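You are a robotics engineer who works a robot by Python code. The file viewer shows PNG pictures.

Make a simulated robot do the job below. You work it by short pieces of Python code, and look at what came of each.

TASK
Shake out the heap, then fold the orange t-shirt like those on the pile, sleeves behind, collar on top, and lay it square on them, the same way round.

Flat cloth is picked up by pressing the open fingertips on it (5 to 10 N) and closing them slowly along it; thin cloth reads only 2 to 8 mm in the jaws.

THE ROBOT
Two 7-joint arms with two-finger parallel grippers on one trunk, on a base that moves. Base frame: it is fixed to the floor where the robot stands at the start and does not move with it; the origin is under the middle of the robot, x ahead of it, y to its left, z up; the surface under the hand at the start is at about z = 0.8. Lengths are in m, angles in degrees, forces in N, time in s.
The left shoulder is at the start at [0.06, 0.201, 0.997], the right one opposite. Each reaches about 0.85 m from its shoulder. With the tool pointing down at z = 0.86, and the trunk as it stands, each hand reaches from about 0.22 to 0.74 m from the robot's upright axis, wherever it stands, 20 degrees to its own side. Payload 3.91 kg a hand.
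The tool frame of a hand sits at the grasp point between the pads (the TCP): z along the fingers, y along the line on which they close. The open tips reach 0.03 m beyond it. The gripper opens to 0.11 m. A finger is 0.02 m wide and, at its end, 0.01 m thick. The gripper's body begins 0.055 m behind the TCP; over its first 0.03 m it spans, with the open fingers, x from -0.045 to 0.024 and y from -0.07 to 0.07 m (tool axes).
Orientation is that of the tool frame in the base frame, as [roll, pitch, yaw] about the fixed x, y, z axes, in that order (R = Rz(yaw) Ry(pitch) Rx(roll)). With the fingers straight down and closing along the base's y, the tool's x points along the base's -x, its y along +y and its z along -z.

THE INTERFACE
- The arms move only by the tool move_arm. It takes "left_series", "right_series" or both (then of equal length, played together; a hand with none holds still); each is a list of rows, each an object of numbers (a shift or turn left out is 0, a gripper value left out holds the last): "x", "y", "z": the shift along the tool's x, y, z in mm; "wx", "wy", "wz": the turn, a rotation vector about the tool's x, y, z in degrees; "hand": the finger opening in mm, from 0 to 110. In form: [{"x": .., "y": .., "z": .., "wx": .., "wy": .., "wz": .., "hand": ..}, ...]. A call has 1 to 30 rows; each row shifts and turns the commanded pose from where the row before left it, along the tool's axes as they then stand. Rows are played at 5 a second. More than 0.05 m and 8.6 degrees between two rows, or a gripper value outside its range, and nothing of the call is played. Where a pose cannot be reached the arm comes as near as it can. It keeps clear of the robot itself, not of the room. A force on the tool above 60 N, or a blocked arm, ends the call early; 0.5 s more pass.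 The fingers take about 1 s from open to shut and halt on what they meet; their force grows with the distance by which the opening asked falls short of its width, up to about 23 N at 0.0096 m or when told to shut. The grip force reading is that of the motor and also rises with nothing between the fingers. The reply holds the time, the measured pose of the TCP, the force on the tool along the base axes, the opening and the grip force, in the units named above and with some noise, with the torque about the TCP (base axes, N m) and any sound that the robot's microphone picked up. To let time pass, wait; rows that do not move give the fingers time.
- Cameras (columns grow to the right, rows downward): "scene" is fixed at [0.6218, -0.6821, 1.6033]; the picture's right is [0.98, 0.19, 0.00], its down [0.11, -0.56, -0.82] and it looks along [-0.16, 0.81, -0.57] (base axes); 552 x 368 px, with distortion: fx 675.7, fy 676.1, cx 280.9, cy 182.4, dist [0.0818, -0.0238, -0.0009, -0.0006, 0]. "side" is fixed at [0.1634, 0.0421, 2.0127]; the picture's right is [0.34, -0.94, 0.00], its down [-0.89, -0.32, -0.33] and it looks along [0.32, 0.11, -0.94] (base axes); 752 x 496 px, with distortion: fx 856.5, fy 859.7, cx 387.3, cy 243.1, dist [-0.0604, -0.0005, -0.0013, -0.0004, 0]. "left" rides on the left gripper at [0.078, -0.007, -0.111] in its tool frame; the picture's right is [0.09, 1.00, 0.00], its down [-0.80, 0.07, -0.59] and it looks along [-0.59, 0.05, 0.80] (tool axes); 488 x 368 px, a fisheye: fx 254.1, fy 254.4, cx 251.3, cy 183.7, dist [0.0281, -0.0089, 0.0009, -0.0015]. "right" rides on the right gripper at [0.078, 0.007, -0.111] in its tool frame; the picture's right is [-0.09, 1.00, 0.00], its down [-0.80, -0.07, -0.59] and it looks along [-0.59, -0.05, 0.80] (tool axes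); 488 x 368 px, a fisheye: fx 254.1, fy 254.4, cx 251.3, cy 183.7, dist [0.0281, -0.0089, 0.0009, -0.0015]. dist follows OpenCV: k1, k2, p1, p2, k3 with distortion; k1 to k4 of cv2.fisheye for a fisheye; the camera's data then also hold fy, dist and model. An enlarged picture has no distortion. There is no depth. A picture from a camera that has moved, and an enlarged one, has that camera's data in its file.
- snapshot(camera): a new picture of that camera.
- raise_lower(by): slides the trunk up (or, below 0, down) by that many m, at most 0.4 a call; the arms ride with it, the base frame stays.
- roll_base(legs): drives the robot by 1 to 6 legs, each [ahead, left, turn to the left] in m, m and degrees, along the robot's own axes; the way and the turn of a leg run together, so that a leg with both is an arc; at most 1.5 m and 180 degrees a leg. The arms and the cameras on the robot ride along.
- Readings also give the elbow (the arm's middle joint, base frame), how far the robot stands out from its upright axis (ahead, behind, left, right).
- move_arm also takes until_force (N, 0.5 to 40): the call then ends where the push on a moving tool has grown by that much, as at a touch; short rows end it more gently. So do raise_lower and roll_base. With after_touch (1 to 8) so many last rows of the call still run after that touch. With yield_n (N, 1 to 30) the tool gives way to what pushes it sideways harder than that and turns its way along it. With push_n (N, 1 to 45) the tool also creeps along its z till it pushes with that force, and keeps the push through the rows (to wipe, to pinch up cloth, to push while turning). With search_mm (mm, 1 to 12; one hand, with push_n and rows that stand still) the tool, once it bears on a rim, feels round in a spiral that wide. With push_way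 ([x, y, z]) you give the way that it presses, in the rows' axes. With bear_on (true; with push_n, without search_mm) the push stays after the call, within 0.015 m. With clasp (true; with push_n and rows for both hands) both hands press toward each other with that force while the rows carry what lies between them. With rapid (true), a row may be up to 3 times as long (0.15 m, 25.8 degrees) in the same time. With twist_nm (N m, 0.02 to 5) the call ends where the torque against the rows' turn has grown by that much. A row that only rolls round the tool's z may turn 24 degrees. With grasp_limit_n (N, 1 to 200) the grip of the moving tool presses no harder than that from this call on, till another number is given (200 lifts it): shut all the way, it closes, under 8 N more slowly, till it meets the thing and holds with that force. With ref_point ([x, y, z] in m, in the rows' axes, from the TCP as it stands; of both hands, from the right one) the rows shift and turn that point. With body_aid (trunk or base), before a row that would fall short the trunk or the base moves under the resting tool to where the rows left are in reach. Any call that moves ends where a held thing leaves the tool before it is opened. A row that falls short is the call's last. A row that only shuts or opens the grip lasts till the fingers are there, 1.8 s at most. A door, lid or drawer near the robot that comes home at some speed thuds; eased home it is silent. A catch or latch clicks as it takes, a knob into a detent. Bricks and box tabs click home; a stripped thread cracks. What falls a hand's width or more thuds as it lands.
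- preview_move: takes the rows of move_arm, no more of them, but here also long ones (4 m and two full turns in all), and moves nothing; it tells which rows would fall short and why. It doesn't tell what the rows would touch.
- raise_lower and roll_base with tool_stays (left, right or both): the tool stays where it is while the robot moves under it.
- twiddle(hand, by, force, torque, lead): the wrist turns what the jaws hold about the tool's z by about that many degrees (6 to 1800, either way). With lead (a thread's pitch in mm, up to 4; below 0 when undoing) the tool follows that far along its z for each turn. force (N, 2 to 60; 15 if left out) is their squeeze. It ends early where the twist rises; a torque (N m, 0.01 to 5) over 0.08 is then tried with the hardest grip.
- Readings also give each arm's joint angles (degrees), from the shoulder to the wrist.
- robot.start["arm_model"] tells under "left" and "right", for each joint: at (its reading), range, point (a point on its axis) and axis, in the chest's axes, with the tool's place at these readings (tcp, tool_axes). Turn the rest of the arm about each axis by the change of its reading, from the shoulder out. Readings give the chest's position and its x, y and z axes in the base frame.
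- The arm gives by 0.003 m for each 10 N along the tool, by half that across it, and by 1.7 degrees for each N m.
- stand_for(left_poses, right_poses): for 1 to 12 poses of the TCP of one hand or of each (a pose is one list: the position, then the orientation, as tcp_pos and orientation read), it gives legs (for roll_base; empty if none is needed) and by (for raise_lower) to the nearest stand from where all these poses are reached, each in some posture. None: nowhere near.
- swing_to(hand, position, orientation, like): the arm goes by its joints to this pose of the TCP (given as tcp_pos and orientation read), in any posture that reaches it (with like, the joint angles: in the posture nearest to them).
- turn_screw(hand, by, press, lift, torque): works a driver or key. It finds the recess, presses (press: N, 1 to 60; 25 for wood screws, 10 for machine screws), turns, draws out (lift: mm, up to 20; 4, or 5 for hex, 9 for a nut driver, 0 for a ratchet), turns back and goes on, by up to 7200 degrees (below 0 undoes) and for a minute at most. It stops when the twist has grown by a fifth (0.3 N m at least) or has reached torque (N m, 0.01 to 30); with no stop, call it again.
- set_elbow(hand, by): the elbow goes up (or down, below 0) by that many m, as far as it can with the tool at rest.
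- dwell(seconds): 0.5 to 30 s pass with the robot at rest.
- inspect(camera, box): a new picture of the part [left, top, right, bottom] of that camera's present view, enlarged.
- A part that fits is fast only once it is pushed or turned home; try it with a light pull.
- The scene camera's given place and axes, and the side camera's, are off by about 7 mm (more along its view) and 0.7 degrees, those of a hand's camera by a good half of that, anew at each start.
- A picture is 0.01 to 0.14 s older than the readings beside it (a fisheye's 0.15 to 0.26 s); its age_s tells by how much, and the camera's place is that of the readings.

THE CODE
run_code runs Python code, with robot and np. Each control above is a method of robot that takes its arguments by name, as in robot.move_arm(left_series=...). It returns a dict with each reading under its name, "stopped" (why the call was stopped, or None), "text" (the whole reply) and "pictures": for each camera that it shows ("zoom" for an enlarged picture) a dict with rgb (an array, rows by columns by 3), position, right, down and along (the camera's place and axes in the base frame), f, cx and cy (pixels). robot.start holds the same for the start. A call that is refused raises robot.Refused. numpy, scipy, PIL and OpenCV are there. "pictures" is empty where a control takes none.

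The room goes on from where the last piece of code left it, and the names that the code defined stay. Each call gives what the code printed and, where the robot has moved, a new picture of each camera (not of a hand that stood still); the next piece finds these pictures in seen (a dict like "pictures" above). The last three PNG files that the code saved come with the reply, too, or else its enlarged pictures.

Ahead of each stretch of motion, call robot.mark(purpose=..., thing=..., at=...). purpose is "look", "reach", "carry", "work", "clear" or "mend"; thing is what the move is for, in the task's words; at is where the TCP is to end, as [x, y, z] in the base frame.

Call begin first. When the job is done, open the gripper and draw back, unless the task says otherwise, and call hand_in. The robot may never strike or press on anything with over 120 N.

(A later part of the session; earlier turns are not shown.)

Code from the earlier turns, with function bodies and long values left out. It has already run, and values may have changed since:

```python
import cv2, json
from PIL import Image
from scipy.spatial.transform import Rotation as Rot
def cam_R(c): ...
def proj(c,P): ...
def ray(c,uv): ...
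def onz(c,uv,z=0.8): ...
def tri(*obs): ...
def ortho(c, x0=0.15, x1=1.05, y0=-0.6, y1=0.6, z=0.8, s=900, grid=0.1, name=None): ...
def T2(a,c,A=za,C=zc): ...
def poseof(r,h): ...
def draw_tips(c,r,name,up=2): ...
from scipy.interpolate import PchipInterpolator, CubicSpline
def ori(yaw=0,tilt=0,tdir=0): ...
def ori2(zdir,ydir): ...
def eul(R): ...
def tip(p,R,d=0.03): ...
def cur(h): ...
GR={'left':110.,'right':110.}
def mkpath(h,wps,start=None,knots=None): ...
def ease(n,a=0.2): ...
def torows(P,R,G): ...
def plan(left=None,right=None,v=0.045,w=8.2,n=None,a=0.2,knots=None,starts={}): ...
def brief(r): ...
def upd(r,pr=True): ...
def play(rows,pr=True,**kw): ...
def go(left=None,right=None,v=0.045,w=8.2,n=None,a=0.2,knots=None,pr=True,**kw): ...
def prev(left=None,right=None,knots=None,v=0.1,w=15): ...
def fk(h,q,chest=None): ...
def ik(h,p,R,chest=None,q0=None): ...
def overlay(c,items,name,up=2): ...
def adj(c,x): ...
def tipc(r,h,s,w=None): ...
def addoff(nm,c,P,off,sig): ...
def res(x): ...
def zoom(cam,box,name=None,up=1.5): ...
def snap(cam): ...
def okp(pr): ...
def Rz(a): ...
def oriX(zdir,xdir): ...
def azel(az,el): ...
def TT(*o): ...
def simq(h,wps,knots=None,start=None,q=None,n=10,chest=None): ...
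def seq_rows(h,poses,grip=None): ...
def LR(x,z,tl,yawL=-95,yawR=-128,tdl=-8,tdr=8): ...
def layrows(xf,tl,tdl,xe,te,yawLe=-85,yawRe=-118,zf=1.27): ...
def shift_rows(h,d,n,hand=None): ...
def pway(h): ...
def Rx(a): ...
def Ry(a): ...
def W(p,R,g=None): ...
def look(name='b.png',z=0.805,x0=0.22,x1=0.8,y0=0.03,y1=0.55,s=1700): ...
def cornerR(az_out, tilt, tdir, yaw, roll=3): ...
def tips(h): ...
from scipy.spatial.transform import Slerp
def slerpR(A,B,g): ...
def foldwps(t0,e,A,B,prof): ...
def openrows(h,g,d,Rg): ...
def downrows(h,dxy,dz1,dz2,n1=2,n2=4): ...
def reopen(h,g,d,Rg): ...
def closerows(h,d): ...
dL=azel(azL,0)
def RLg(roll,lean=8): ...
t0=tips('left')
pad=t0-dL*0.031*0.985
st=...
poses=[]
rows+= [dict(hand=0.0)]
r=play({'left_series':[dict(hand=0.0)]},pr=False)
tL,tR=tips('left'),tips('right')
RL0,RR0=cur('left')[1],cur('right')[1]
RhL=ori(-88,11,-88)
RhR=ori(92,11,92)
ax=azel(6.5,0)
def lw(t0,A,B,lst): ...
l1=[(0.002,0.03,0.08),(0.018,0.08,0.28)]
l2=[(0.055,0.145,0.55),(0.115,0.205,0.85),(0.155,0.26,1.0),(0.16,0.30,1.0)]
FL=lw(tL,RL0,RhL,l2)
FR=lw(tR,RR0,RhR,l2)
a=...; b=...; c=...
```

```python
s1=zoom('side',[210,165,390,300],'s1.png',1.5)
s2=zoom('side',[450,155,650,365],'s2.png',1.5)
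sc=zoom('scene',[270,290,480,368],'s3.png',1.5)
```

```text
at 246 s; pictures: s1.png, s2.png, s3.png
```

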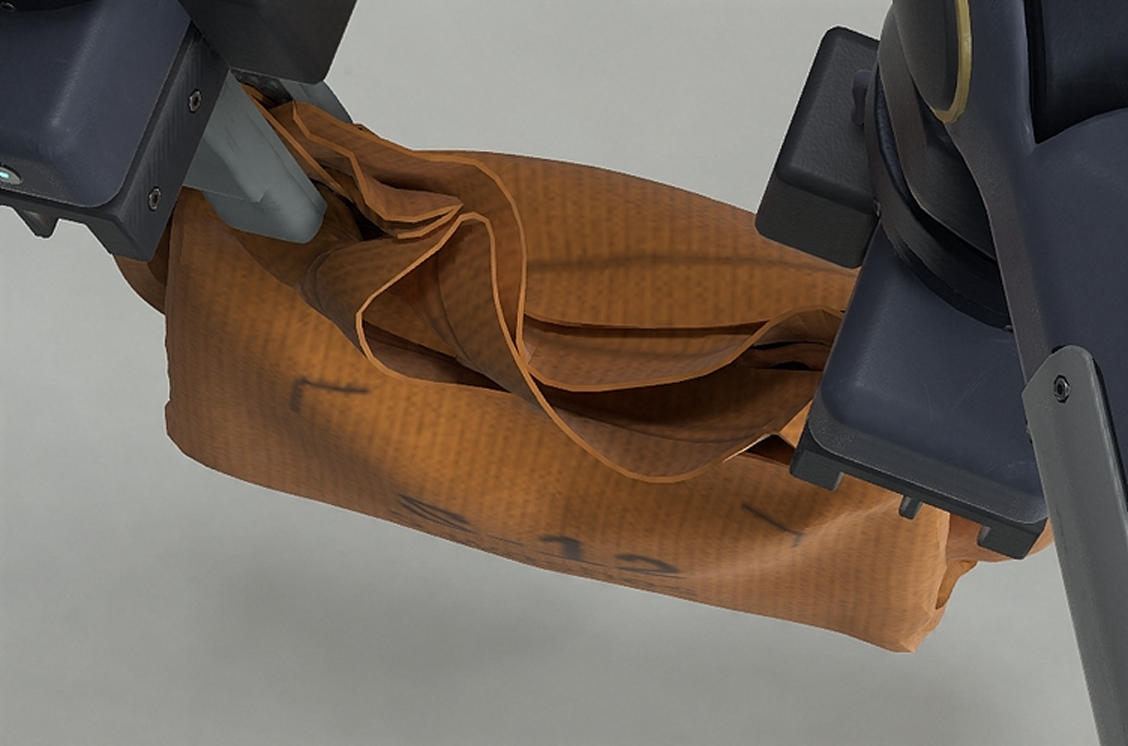

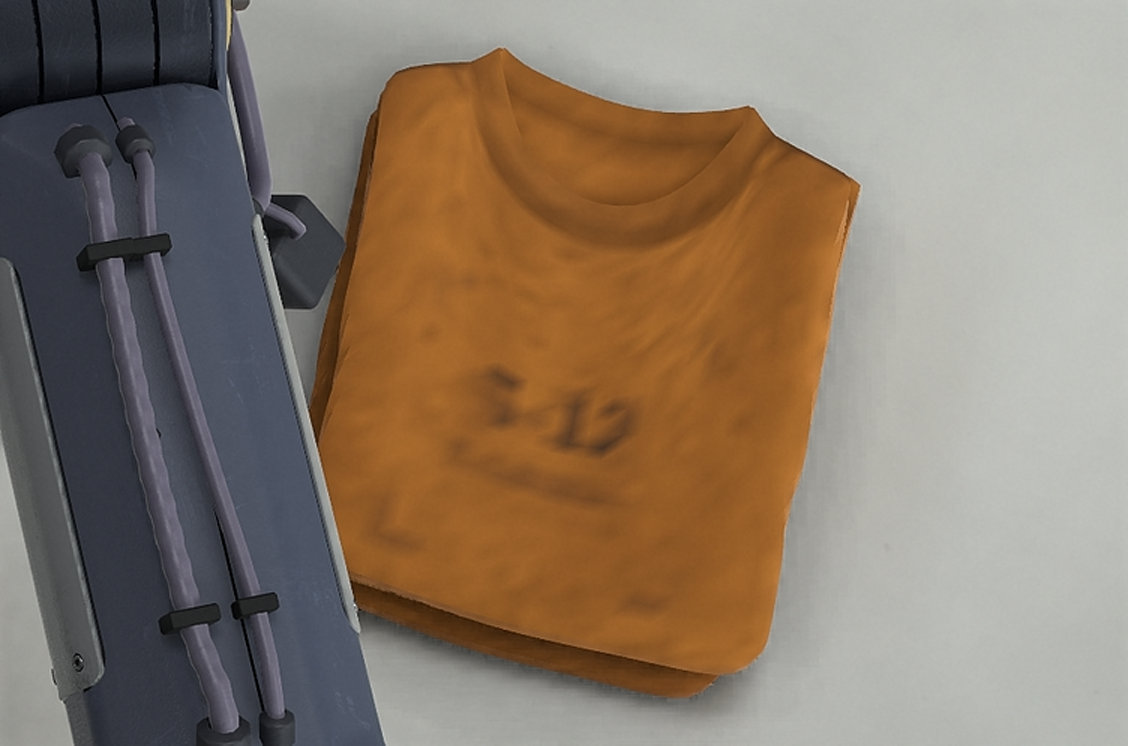

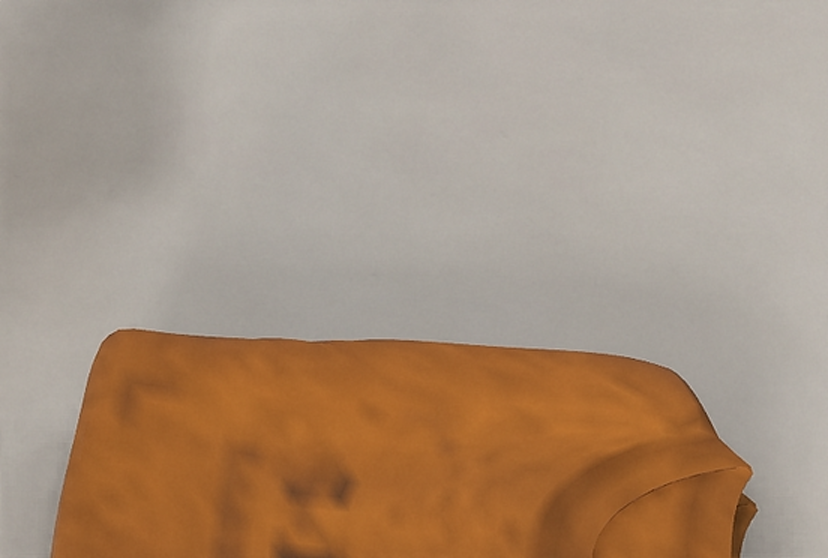

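```python
def P2(c,uv,z,up=1.5): return onz(c,(np.array(uv)+.5)/up-.5,z)
print('collar tip L',TT((s2,(502,48),1.5),(sc,(752,470),1.5)))
print('print 3',TT((s2,(500,378),1.5),(sc,(340,485),1.5)))
for n,uv in dict(fl=(388,76),fr=(853,185),nr=(762,672),nmid=(540,640),nl=(352,580),ctL=(502,48),ctR=(750,106),lmid=(345,330),rmid=(812,420)).items(): print(n,P2(s2,uv,0.85).round(4))
for n,uv in dict(nr_low=(700,697),n_low=(540,662),nl_low=(357,607),l_low=(325,330)).items(): print(n,P2(s2,uv,0.815).round(4))
print('bottom right',TT((s1,(915,648),1.5),(a,(440,440),1.4),(b,(290,255),1.3)))
print('bottom left',TT((s1,(172,440),1.5),(c,(315,168),1.3)))
```

```text
collar tip L (array([0.7397, 0.0151, 0.8484]), array([0., 0.]))
print 3 (array([ 0.5958, -0.0254,  0.855 ]), array([0.0004, 0.0004]))
fl [0.7105 0.0566 0.85  ]
fr [ 0.7284 -0.139   0.85  ]
nr [ 0.5164 -0.1561  0.85  ]
nmid [ 0.4994 -0.0709  0.85  ]
nl [0.4976 0.0058 0.85  ]
ctL [0.739  0.0153 0.85  ]
ctR [ 0.7485 -0.0897  0.85  ]
lmid [0.5966 0.0397 0.85  ]
rmid [ 0.6235 -0.1486  0.85  ]
nr_low [ 0.5088 -0.1412  0.815 ]
n_low [ 0.5009 -0.0768  0.815 ]
nl_low [ 0.4977 -0.0006  0.815 ]
l_low [0.6069 0.0476 0.815 ]
bottom right (array([0.4858, 0.1878, 0.8968]), array([0.0114, 0.0082, 0.0053]))
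bottom left (array([0.4532, 0.3677, 0.934 ]), array([0.0012, 0.0012]))
at 246 s; pictures: none, as the robot has not moved
```

```python
print(TT((a,(458,442),1.4),(b,(272,250),1.3)))
print(TT((a,(474,432),1.4),(b,(252,257),1.3)))
print(TT((a,(420,428),1.4),(s1,(915,650),1.5)))
print(TT((b,(328,267),1.3),(s1,(915,650),1.5)))
print(TT((a,(410,418),1.4),(b,(328,267),1.3)))
print('left', TT((s1,(168,405),1.5),(c,(315,168),1.3)),TT((s1,(178,452),1.5),(c,(308,175),1.3)))
sc2=zoom('scene',[270,160,345,235],'s3.png',1.5)
b2=zoom('right',[195,40,285,130],'s2.png',1.5)
```

```text
(array([0.5049, 0.1767, 0.9115]), array([0.0024, 0.0024]))
(array([0.5177, 0.1763, 0.9231]), array([0.0008, 0.0008]))
(array([0.4738, 0.1858, 0.9113]), array([0.0046, 0.0046]))
(array([0.4609, 0.18  , 0.9416]), array([0., 0.]))
(array([0.4651, 0.1898, 0.9177]), array([0.0048, 0.0048]))
left (array([0.4553, 0.369 , 0.948 ]), array([0.0011, 0.0011])) (array([0.4496, 0.3642, 0.9377]), array([0.0009, 0.0009]))
at 251 s; pictures: s3.png, s2.png
```

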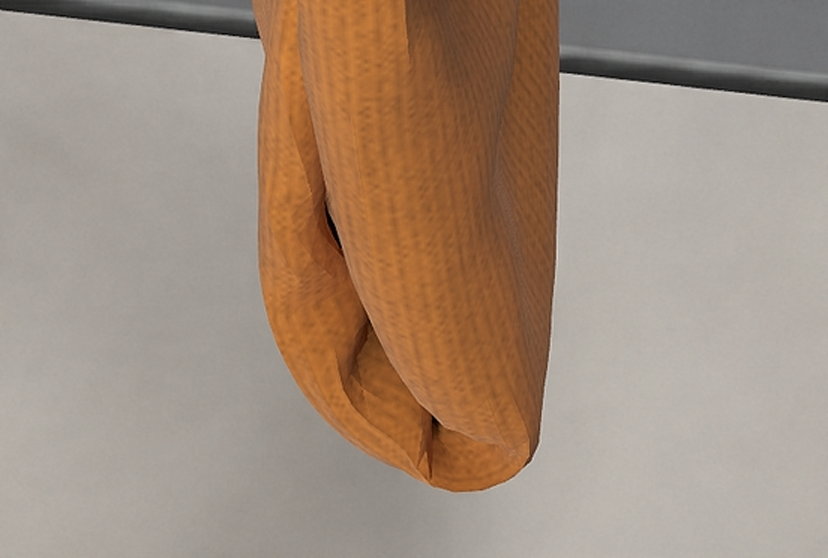

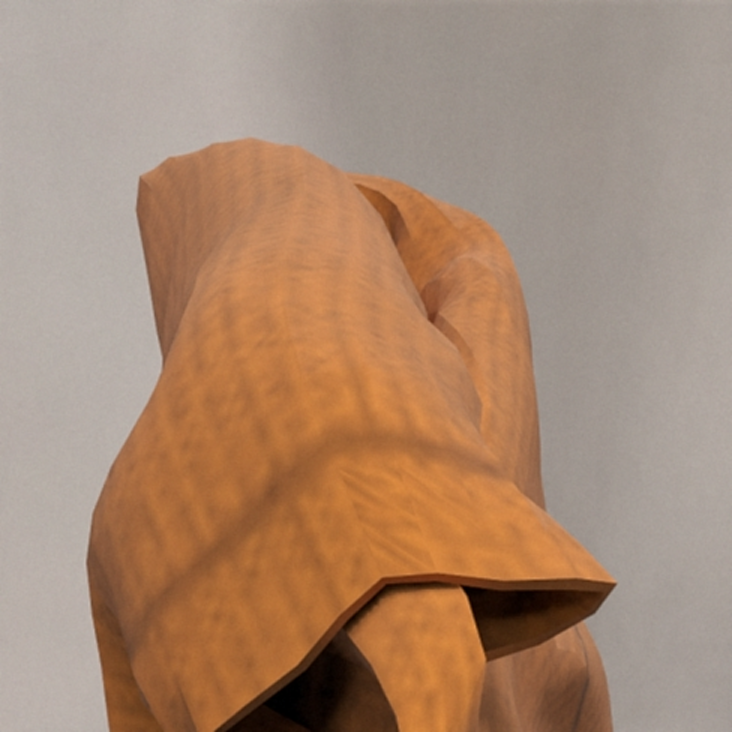

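```python
r=upd(robot.roll_base(legs=[[0.0,-0.28,0.0]]))
print(r['text'])
print(tips('left'),tips('right'))
sc=zoom('scene',[200,130,480,368],'a.png',1.5)
```

```text
t=255.6 stop=None
 left p=[0.4677, 0.0428, 1.1362] o=[-179.8, 10.7, 92.2] F=[0.2, -0.5, -0.7] w=0.0068 gf=8.8 q=[7.0, 29.3, 50.8, 70.0, -29.6, 96.1, -48.7]
 right p=[0.4699, -0.1074, 1.1363] o=[179.9, 10.8, -88.2] F=[0.2, -0.6, -0.7] w=0.0041 gf=23.2 q=[-18.8, 27.3, 15.4, 66.8, -14.7, 92.2, -58.5]
time_s: 255.6
left_tcp_pos: [0.4677, 0.0428, 1.1362]
left_orientation: [-179.8, 10.7, 92.2]
left_force: [0.2, -0.5, -0.7]
left_ft_torque: [-0.02, 0.02, -0.01]
left_grip_width: 0.0068
left_grasp_force: 8.8
left_joint angles: [7.0, 29.3, 50.8, 70.0, -29.6, 96.1, -48.7]
left_elbow: [0.224, 0.27, 1.268]
right_tcp_pos: [0.4699, -0.1074, 1.1363]
right_orientation: [179.9, 10.8, -88.2]
right_force: [0.2, -0.6, -0.7]
right_ft_torque: [0.12, 0.01, 0.07]
right_grip_width: 0.0041
right_grasp_force: 23.2
right_joint angles: [-18.8, 27.3, 15.4, 66.8, -14.7, 92.2, -58.5]
right_elbow: [0.208, -0.309, 1.297]
trunk travel left (down, up): [-0.442, 0.148]
robot x, y, heading: [0.0031, -0.0495, 0.3]
stands out: [0.53, 0.29, 0.4, 0.34]
chest position: [0.0025, -0.0543, 0.9978]
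chest axes: [[1.0, 0.0032, -0.002], [-0.0032, 1.0, 0.0023], [0.002, -0.0023, 1.0]]
[0.4678 0.0372 1.1067] [ 0.4697 -0.1018  1.1068]
at 256 s; pictures: scene, right, left, side, a.png
```

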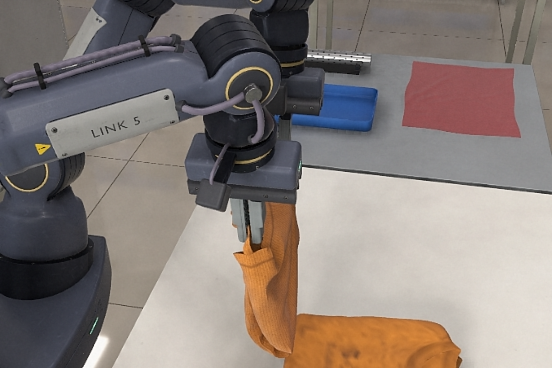

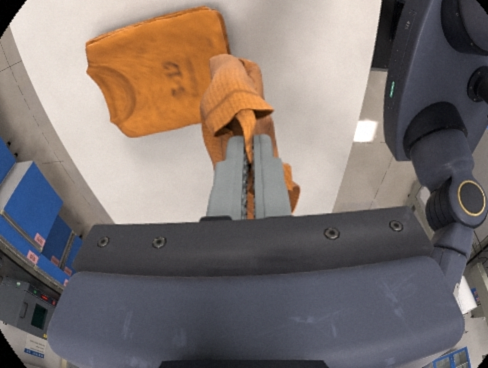

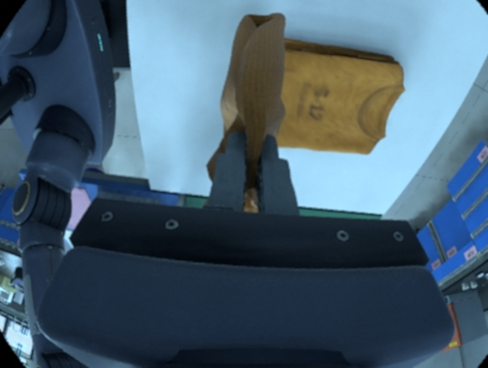

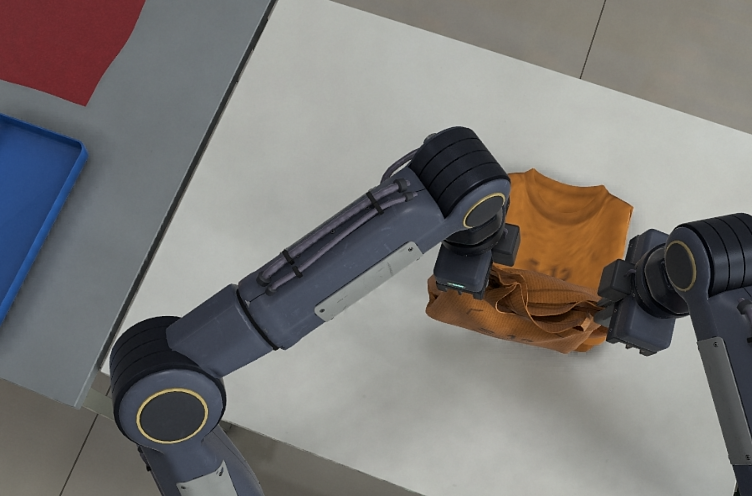

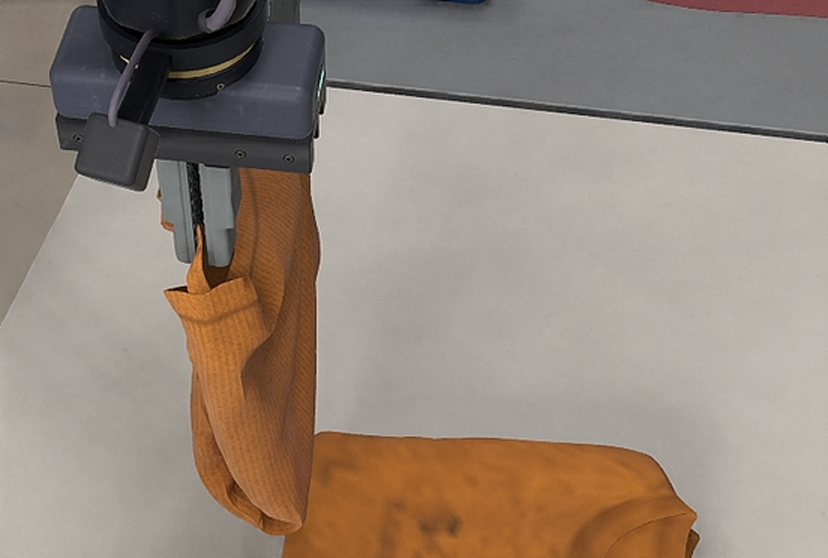

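```python
N0=np.array([0.501,-0.064,0.855]); AX=azel(5.3,0); LAT=azel(95.3,0); UP=np.array([0,0,1.])
def PK(u,w,h): return N0+AX*u+LAT*w+UP*h
def drawpts(c,pts,name,up=1.5):
    im=cv2.resize(c['rgb'],None,fx=up,fy=up,interpolation=cv2.INTER_CUBIC)
    uv=(proj(c,np.array(pts))+.5)*up-.5
    for p in uv: cv2.circle(im,tuple(int(round(x)) for x in p),3,(0,0,255),-1)
    Image.fromarray(im).save(name)
pts=[(0.7105,0.0566,0.85),(0.7284,-0.139,0.85),(0.5164,-0.1561,0.85),(0.4994,-0.0709,0.85),(0.739,0.0153,0.85),(0.7485,-0.0897,0.85),(0.5966,0.0397,0.85),(0.6235,-0.1486,0.85)]
drawpts(zoom('right',[70,0,290,160]),pts,'b.png',1.3)
drawpts(zoom('left',[210,0,430,170]),pts,'c.png',1.3)
RfL=cornerR(49,15,-41,-41,8); RfR=cornerR(-33,18,57,57,8)
RhL=ori(-85,11,-85); RhR=ori(92,11,92)
path=[(-0.032,0.222,0),(-0.022,0.195,0),(0.0,0.178,0.05),(0.05,0.162,0.2),(0.11,0.122,0.45),(0.158,0.074,0.72),(0.18,0.044,0.9),(0.187,0.028,1.0)]
def laywps(h,path):
    sgn=1 if h=='left' else -1; out=[]
    for u,hh,g in path:
        du=-0.01*sgn*np.clip(u/0.186,0,1); dh=-0.01*sgn*np.clip((hh-0.03)/0.156,0,1)
        R=slerpR(RhL,RfL,g) if sgn>0 else slerpR(RhR,RfR,g)
        out.append(W(PK(u+du,0.074*sgn,hh+dh),R,0))
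    return out
FL=laywps('left',path); FR=laywps('right',path)
prev(FL,FR); simq('left',FL,n=6); simq('right',FR,n=6)
```

```text
Traceback (most recent call last):
  File "code96", line 22, in <module>
    prev(FL,FR); simq('left',FL,n=6); simq('right',FR,n=6)
    ~~~~^^^^^^^
  File "code5", line 71, in prev
    rows=plan(left,right,v=v,w=w,a=0,knots=knots)
  File "code5", line 42, in plan
    P,R,G=f(u)
          ~^^^
  File "code5", line 26, in <lambda>
    return lambda u:(fp(u),sl(np.clip(u,0,1)),np.interp(u,s,G))
                           ~~^^^^^^^^^^^^^^^^
ValueError: Interpolation times must be within the range [0.0, 0.9999999999999999], both inclusive.
at 256 s; pictures: b.png, c.png
```

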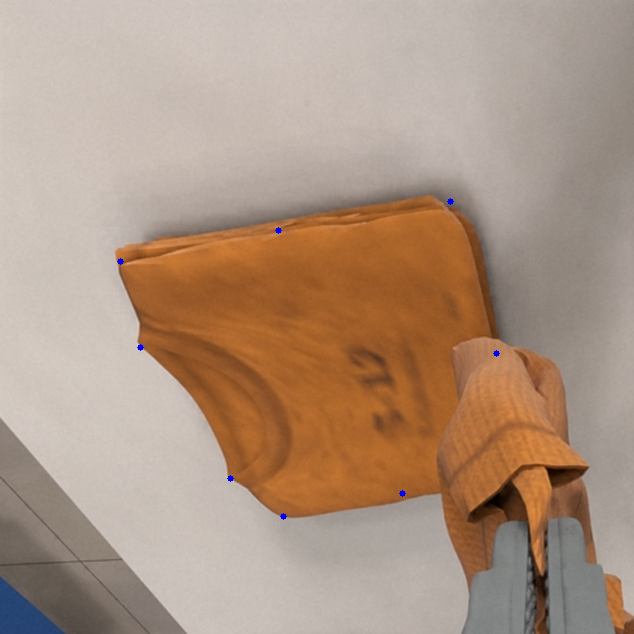

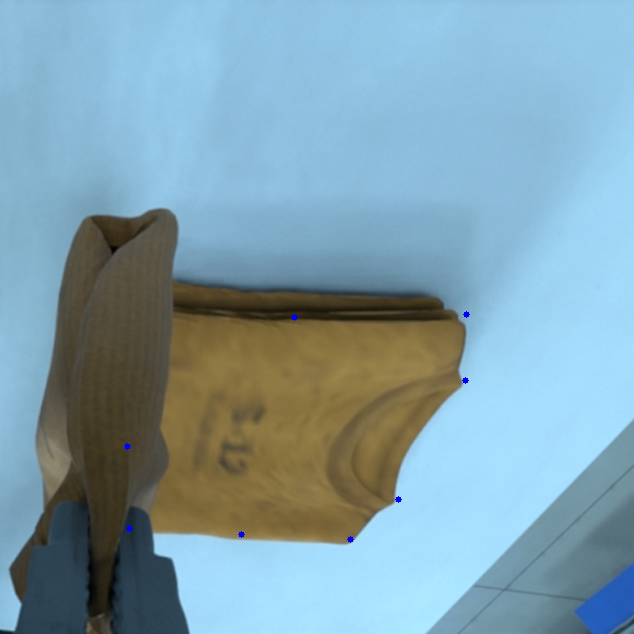

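```python
def kn(FL,FR):
    d=0
    for h,F in (('left',FL),('right',FR)):
        P=np.array([cur(h)[0]]+[w[0] for w in F]); d=d+np.linalg.norm(np.diff(P,axis=0),axis=1)
    s=np.r_[0,np.cumsum(d)]; s/=s[-1]; s[-1]=1.0; return s
```

```text
at 256 s; pictures: none, as the robot has not moved
```

```python
def mkpath(h,wps,start=None,knots=None):
    p0,Rs=start if start is not None else cur(h)
    P=[p0];RR=[Rs];G=[GR[h]]
    for w in wps:
        P.append(np.array(w[0],float) if w[0] is not None else P[-1]); RR.append(w[1] if len(w)>1 and w[1] is not None else RR[-1]); G.append(w[2] if len(w)>2 and w[2] is not None else G[-1])
    P=np.array(P); rr=Rot.from_matrix(np.array(RR))
    d=np.maximum(np.maximum(np.linalg.norm(np.diff(P,axis=0),axis=1),(rr[:-1].inv()*rr[1:]).magnitude()*0.33),1e-4)
    s=np.r_[0,np.cumsum(d)]/d.sum() if knots is None else np.array(knots,float)
    s[-1]=1.0
    fp=PchipInterpolator(s,P,axis=0); sl=Slerp(s,rr)
    return lambda u:(fp(u),sl(np.clip(u,0,1)),np.interp(u,s,G))
pr=prev(FL,FR,knots=kn(FL,FR)); simq('left',FL,n=5); simq('right',FR,n=5)
if okp(pr):
    robot.mark(purpose='carry',thing='lay the folded orange t-shirt on the pile',at=[0.685,-0.047,0.912])
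    go(FL[:4],FR[:4],v=0.018,knots=kn(FL[:4],FR[:4]))
    print(tips('left'),tips('right'))
    sc=zoom('scene',[230,200,480,368],'a.png',1.5)
    s1=zoom('side',[440,160,660,375],'b.png',1.6)
```

```text
every row is in reach
left [0.4689 0.0131 1.0742] [  7.  32.  49.  79. -32.  85. -42.] 0.0
left [0.5318 0.0195 1.0411] [  5.  41.  44.  70. -35.  83. -40.] 0.0
left [0.5936 0.0261 1.0025] [  3.  50.  40.  59. -37.  81. -35.] 0.0
left [0.6405 0.0312 0.9554] [  3.  58.  37.  50. -37.  78. -28.] 0.0
left [0.6672 0.0342 0.9117] [  3.  63.  34.  46. -37.  73. -18.] 0.0
right [ 0.4861 -0.1454  1.0895] [-12.  27.  14.  73. -14.  85. -65.] 0.0
right [ 0.5507 -0.1402  1.0584] [-11.  38.  12.  62. -14.  84. -63.] 0.0
right [ 0.6125 -0.1355  1.0205] [-10.  50.  10.  47. -13.  85. -59.] 0.0
right [ 0.6649 -0.1317  0.9699] [ -8.  62.   9.  33. -12.  85. -54.] 0.0
right [ 0.7023 -0.1294  0.9113] [ -6.  73.   9.  20. -10.  84. -46.] 0.0
t=259.4 stop=None
 left p=[0.5404, 0.0219, 1.0378] o=[-178.8, 12.3, 104.1] F=[0.6, -0.3, -0.5] w=0.0068 gf=9.0 q=[4.1, 41.2, 42.6, 69.0, -34.5, 82.6, -39.5]
 right p=[0.5606, -0.1374, 1.055] o=[178.6, 12.6, -95.4] F=[0.1, 0.3, -0.5] w=0.0041 gf=22.7 q=[-11.1, 39.2, 11.8, 59.4, -14.3, 84.9, -62.5]
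["left joints allow a turn about the tool's z of: [140.0, -230.0]", "right joints allow a turn about the tool's z of: [260.0, -120.0]"]
[0.5413 0.0155 1.0085] [ 0.5605 -0.1308  1.0257]
at 261 s; pictures: scene, right, left, side, a.png, b.png
```

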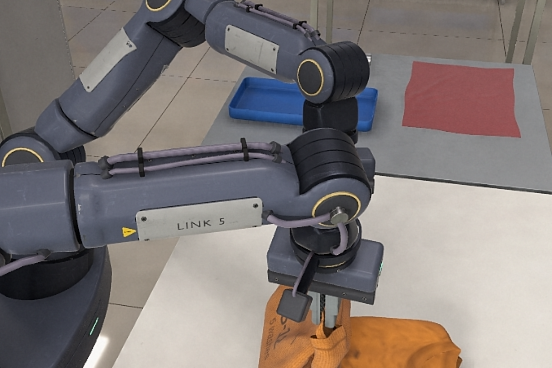

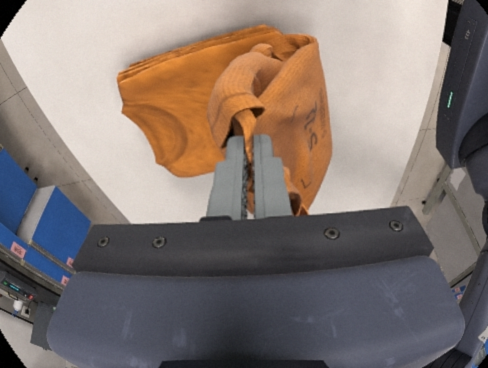

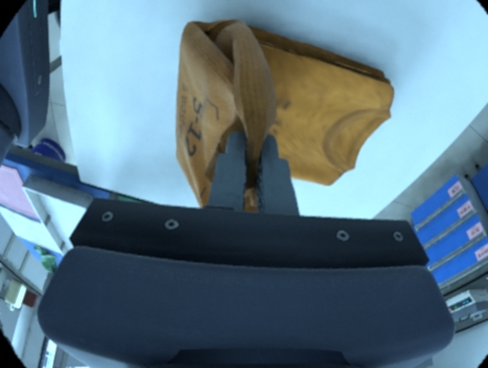

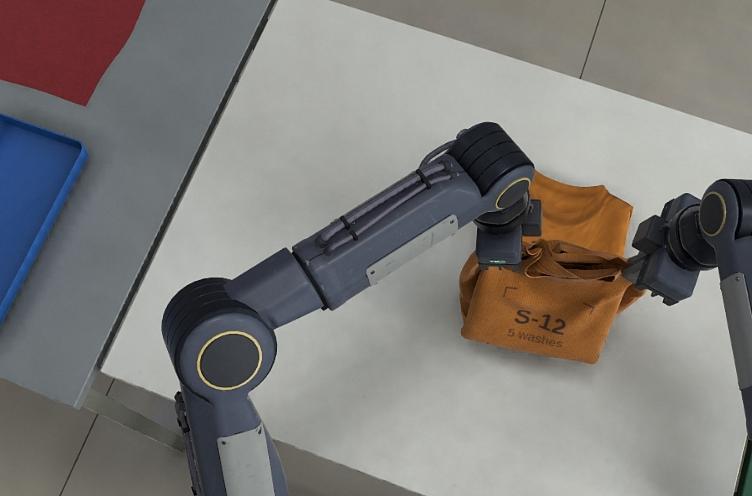

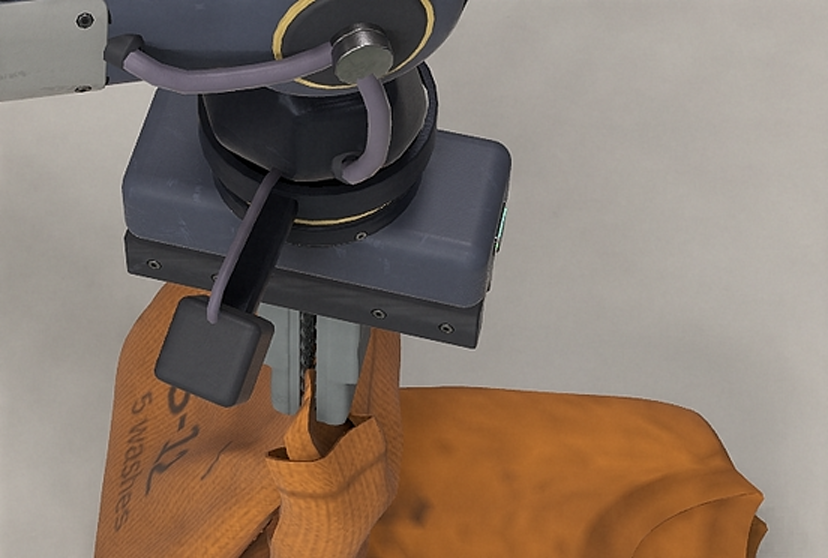

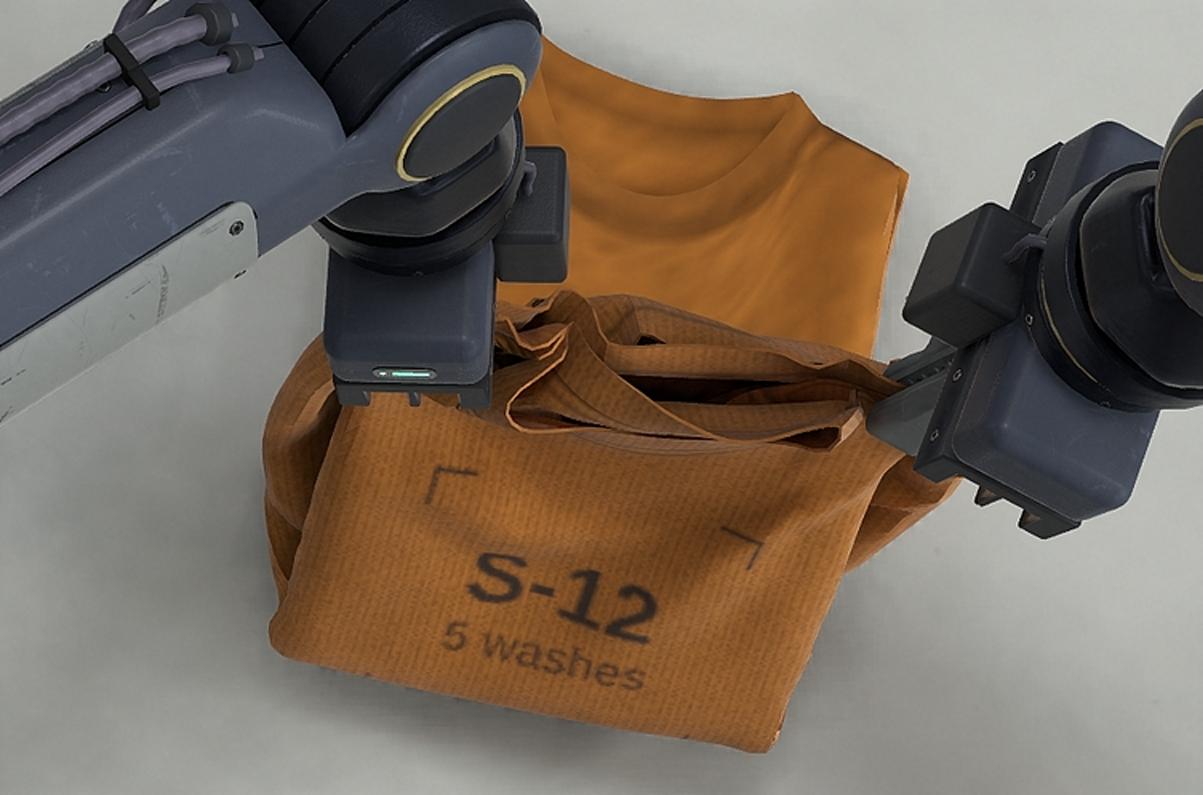

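```python
def UW(p): d=np.array(p)-N0; return np.array([d@AX,d@LAT,d[2]]).round(4)
for z in (0.845,0.86):
    print(z,UW(P2(s1,(272,640),z,1.6)),UW(P2(s1,(775,750),z,1.6)),UW(P2(s1,(520,712),z,1.6)))
b=zoom('right',[170,10,350,170],'b.png',1.4)
c=zoom('left',[150,0,330,160],'c.png',1.4)
print(UW(tips('left')),UW(tips('right')))
```

```text
0.845 [-0.0265  0.1048 -0.01  ] [-0.0206 -0.0868 -0.01  ] [-0.0303  0.0084 -0.01  ]
0.86 [-0.0304  0.1052  0.005 ] [-0.0246 -0.0839  0.005 ] [-0.0341  0.0101  0.005 ]
[0.0475 0.0755 0.1535] [ 0.0531 -0.072   0.1707]
at 261 s; pictures: b.png, c.png
```

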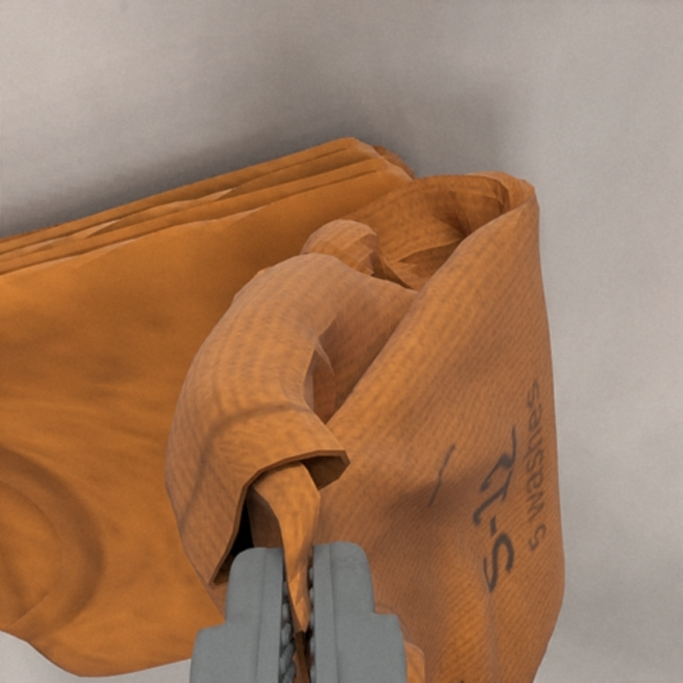

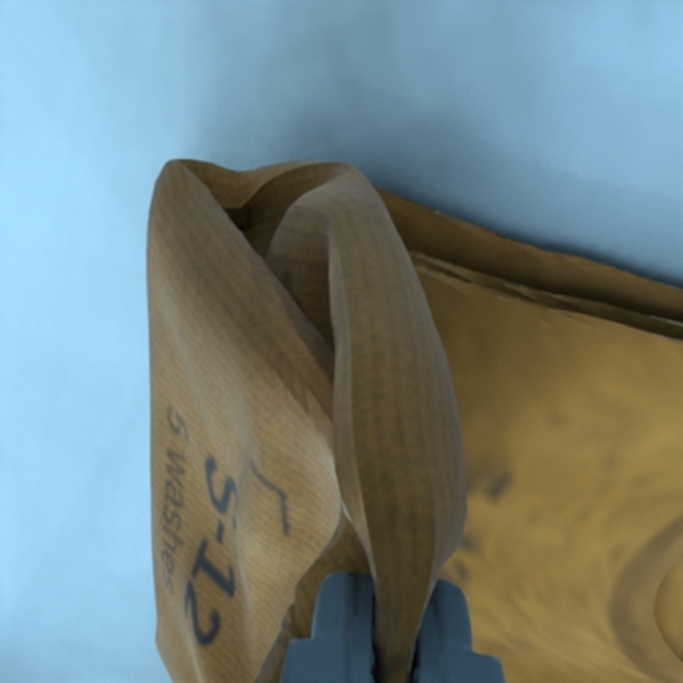

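```python
def laywps(h,path):
    sgn=1 if h=='left' else -1; out=[]
    for u,hh,g,w in path:
        du=-0.01*sgn*np.clip(u/0.186,0,1); dh=-0.01*sgn*np.clip((hh-0.03)/0.156,0,1)
        R=slerpR(RhL,RfL,g) if sgn>0 else slerpR(RhR,RfR,g)
        out.append(W(PK(u+du,0.074*sgn+w,hh+dh),R,0))
    return out
path=[(0.112,0.128,0.45,-0.005),(0.157,0.085,0.72,-0.006),(0.18,0.05,0.92,-0.005)]
FL=laywps('left',path); FR=laywps('right',path)
if okp(prev(FL,FR,knots=kn(FL,FR))):
    go(FL,FR,v=0.018,knots=kn(FL,FR))
    print(UW(tips('left')),UW(tips('right')))
    s1=zoom('side',[440,145,680,375],'a.png',1.6)
    b=zoom('right',[100,0,488,290],'b.png',1.4)
    c=zoom('left',[0,0,388,290],'c.png',1.4)
```

```text
every row is in reach
t=263.8 stop=None
 left p=[0.6611, 0.028, 0.9329] o=[-172.4, 14.6, 137.4] F=[0.7, -1.0, -0.6] w=0.0068 gf=9.1 q=[1.5, 61.2, 33.8, 46.4, -36.2, 75.5, -20.6]
 right p=[0.6962, -0.1349, 0.935] o=[172.7, 17.8, -122.5] F=[-0.2, 0.4, -0.1] w=0.0041 gf=22.5 q=[-6.8, 69.1, 8.7, 23.4, -9.8, 84.6, -48.8]
["left joints allow a turn about the tool's z of: [160.0, -210.0]", "right joints allow a turn about the tool's z of: [220.0, -120.0]"]
[0.17   0.0686 0.0491] [ 0.1904 -0.0791  0.0517]
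at 264 s; pictures: scene, right, left, side, a.png, b.png, c.png
```

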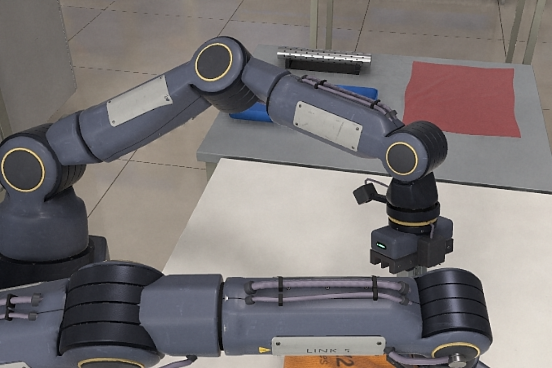

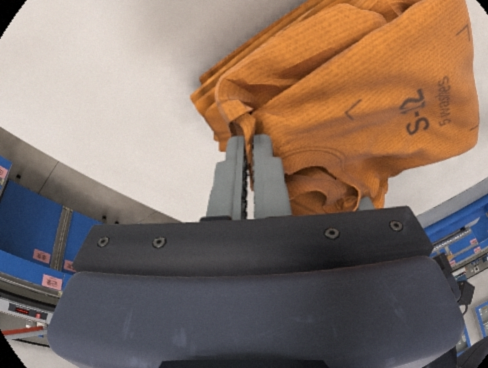

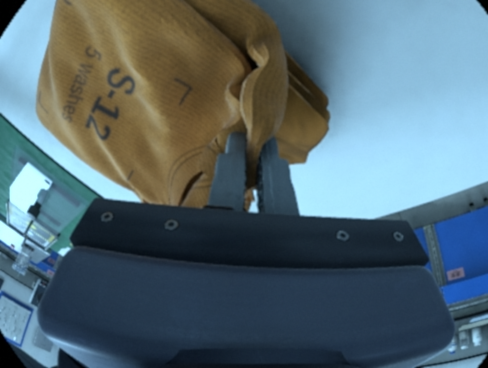

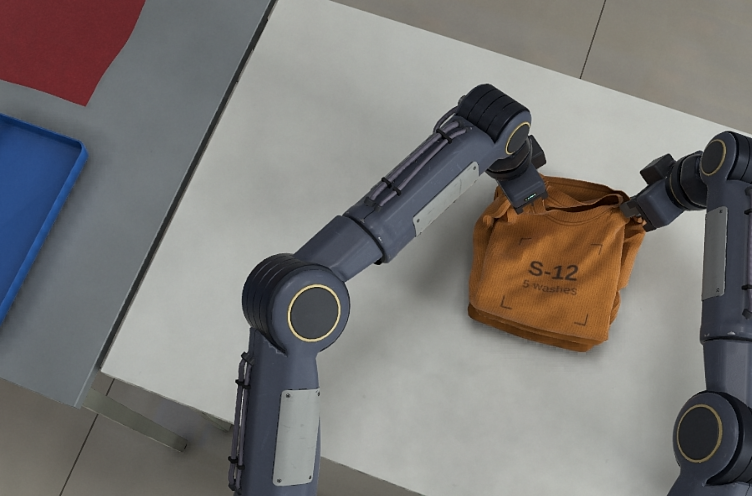

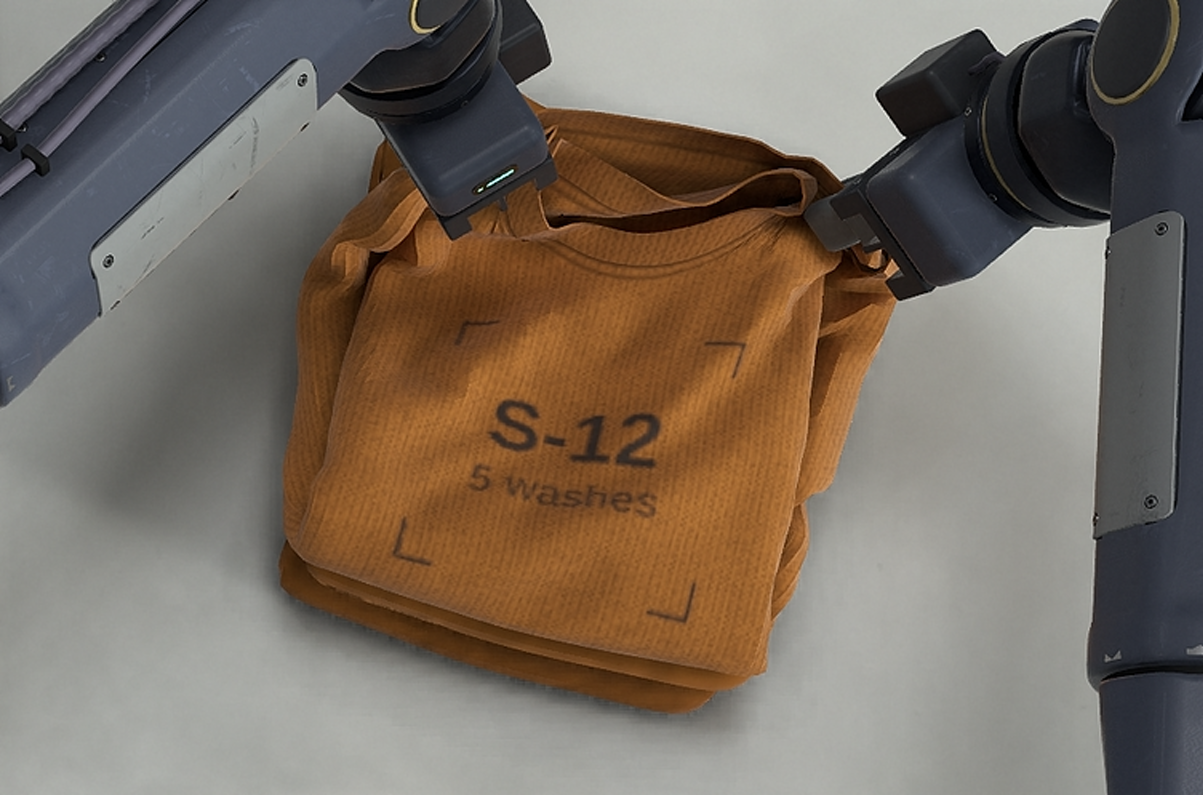

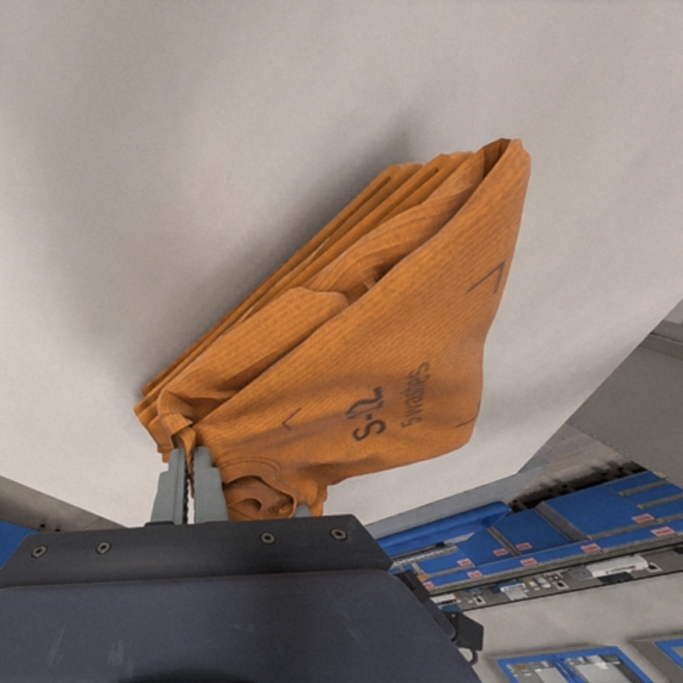

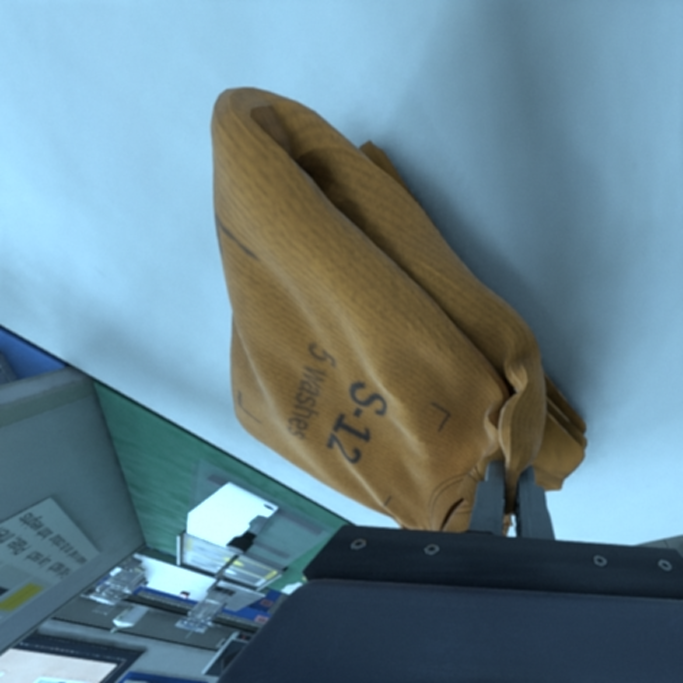

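```python
PILE=np.array([(0.502,0.031),(0.5966,0.0397),(0.7105,0.0566),(0.724,0.03),(0.739,0.0153),(0.734,-0.04),(0.7485,-0.0897),(0.737,-0.102),(0.7284,-0.139),(0.6235,-0.1486),(0.5164,-0.1561),(0.508,-0.14),(0.4994,-0.0709),(0.4976,0.0058)])
def pmap(name,z=0.872,x0=0.45,x1=0.8,y0=-0.23,y1=0.13,s=2600):
    raw=look(name,z=z,x0=x0,x1=x1,y0=y0,y1=y1,s=s)
    im=np.array(Image.open(name)); pts=np.c_[(y1-PILE[:,1])*s,(x1-PILE[:,0])*s].round().astype(np.int32)
    cv2.polylines(im,[pts],True,(0,255,0),1); Image.fromarray(im).save(name); return raw
raw=pmap('a.png')
```

```text
at 264 s; pictures: a.png
```

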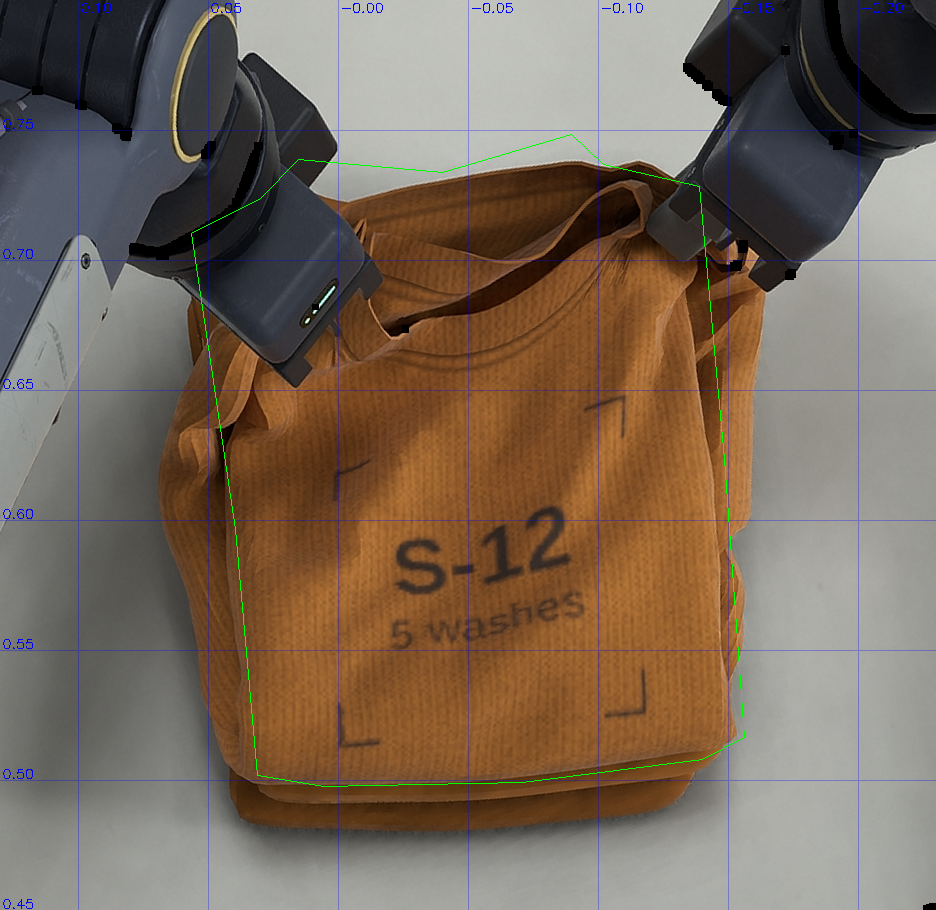

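```python
azL,azR=48,-40
dL=azel(azL,0); dR=azel(azR,0)
RfL=cornerR(azL,14,azL-90,azL-90,18); RfR=cornerR(azR,23,azR+90,azR+90,13)
FL=[W(PK(0.183,0.072,0.030),RfL,0)]; FR=[W(PK(0.196,-0.079,0.030),RfR,0)]
# later poses: opened and stroked outward
XL=FL+[W(PK(0.183,0.072,0.030)+dL*0.05,RfL,24)]; XR=FR+[W(PK(0.196,-0.079,0.030)+dR*0.035,cornerR(azR,25,azR+90,azR+90,5),24)]
prev(XL,XR,knots=[0,.5,1]); simq('left',XL,knots=[0,.5,1],n=2); simq('right',XR,knots=[0,.5,1],n=2)
if okp(prev(FL,FR)):
    go(FL,FR,v=0.009,w=4)
    print(UW(tips('left')),UW(tips('right')))
    raw=pmap('a.png')
    b=zoom('right',[150,0,488,260],'b.png',1.4)
    c=zoom('left',[20,0,358,260],'c.png',1.4)
```

```text
left hand would fall short: row 2 (row 2: joint 4 at its end (1 is at the shoulder); short by 0.016 m and 0.0 degrees; no clear posture reaches the last pose from here; it does with the base 0.1 m ahead and 0.0 to the left; it does with the tool turned by [23.0, -18.0, 7.0] degrees about the base axes; with body_aid the robot looks for a place from which the rows are in reach)
left [0.6772 0.0361 0.9127] [  2.  71.  36.  28. -31.  86. -25.] 0.0
left [0.7106 0.0733 0.9127] [ -2.  80.  35.   4. -32.  96. -35.] 8.2
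right [ 0.7007 -0.1375  0.9119] [ -2.  68.  11.  31.  -5.  76. -41.] 0.0
right [ 0.7239 -0.1583  0.9121] [ -2.  67.   9.  31.  -7.  69. -44.] 0.0
every row is in reach
t=265.3 stop=None
 left p=[0.6772, 0.0367, 0.9125] o=[-161.2, 13.6, 142.6] F=[0.9, -1.0, -0.7] w=0.0070 gf=8.3 q=[2.2, 70.1, 36.1, 30.2, -30.6, 85.1, -24.9]
 right p=[0.7003, -0.1369, 0.912] o=[165.7, 22.2, -135.3] F=[0.0, 1.2, 0.3] w=0.0041 gf=23.0 q=[-2.6, 67.5, 10.8, 30.9, -5.1, 76.1, -41.1]
["left joints allow a turn about the tool's z of: [150.0, -200.0]", "right joints allow a turn about the tool's z of: [220.0, -140.0]"]
[0.1831 0.0724 0.0299] [ 0.1955 -0.0783  0.0301]
at 271 s; pictures: scene, right, left, side, a.png, b.png, c.png
```

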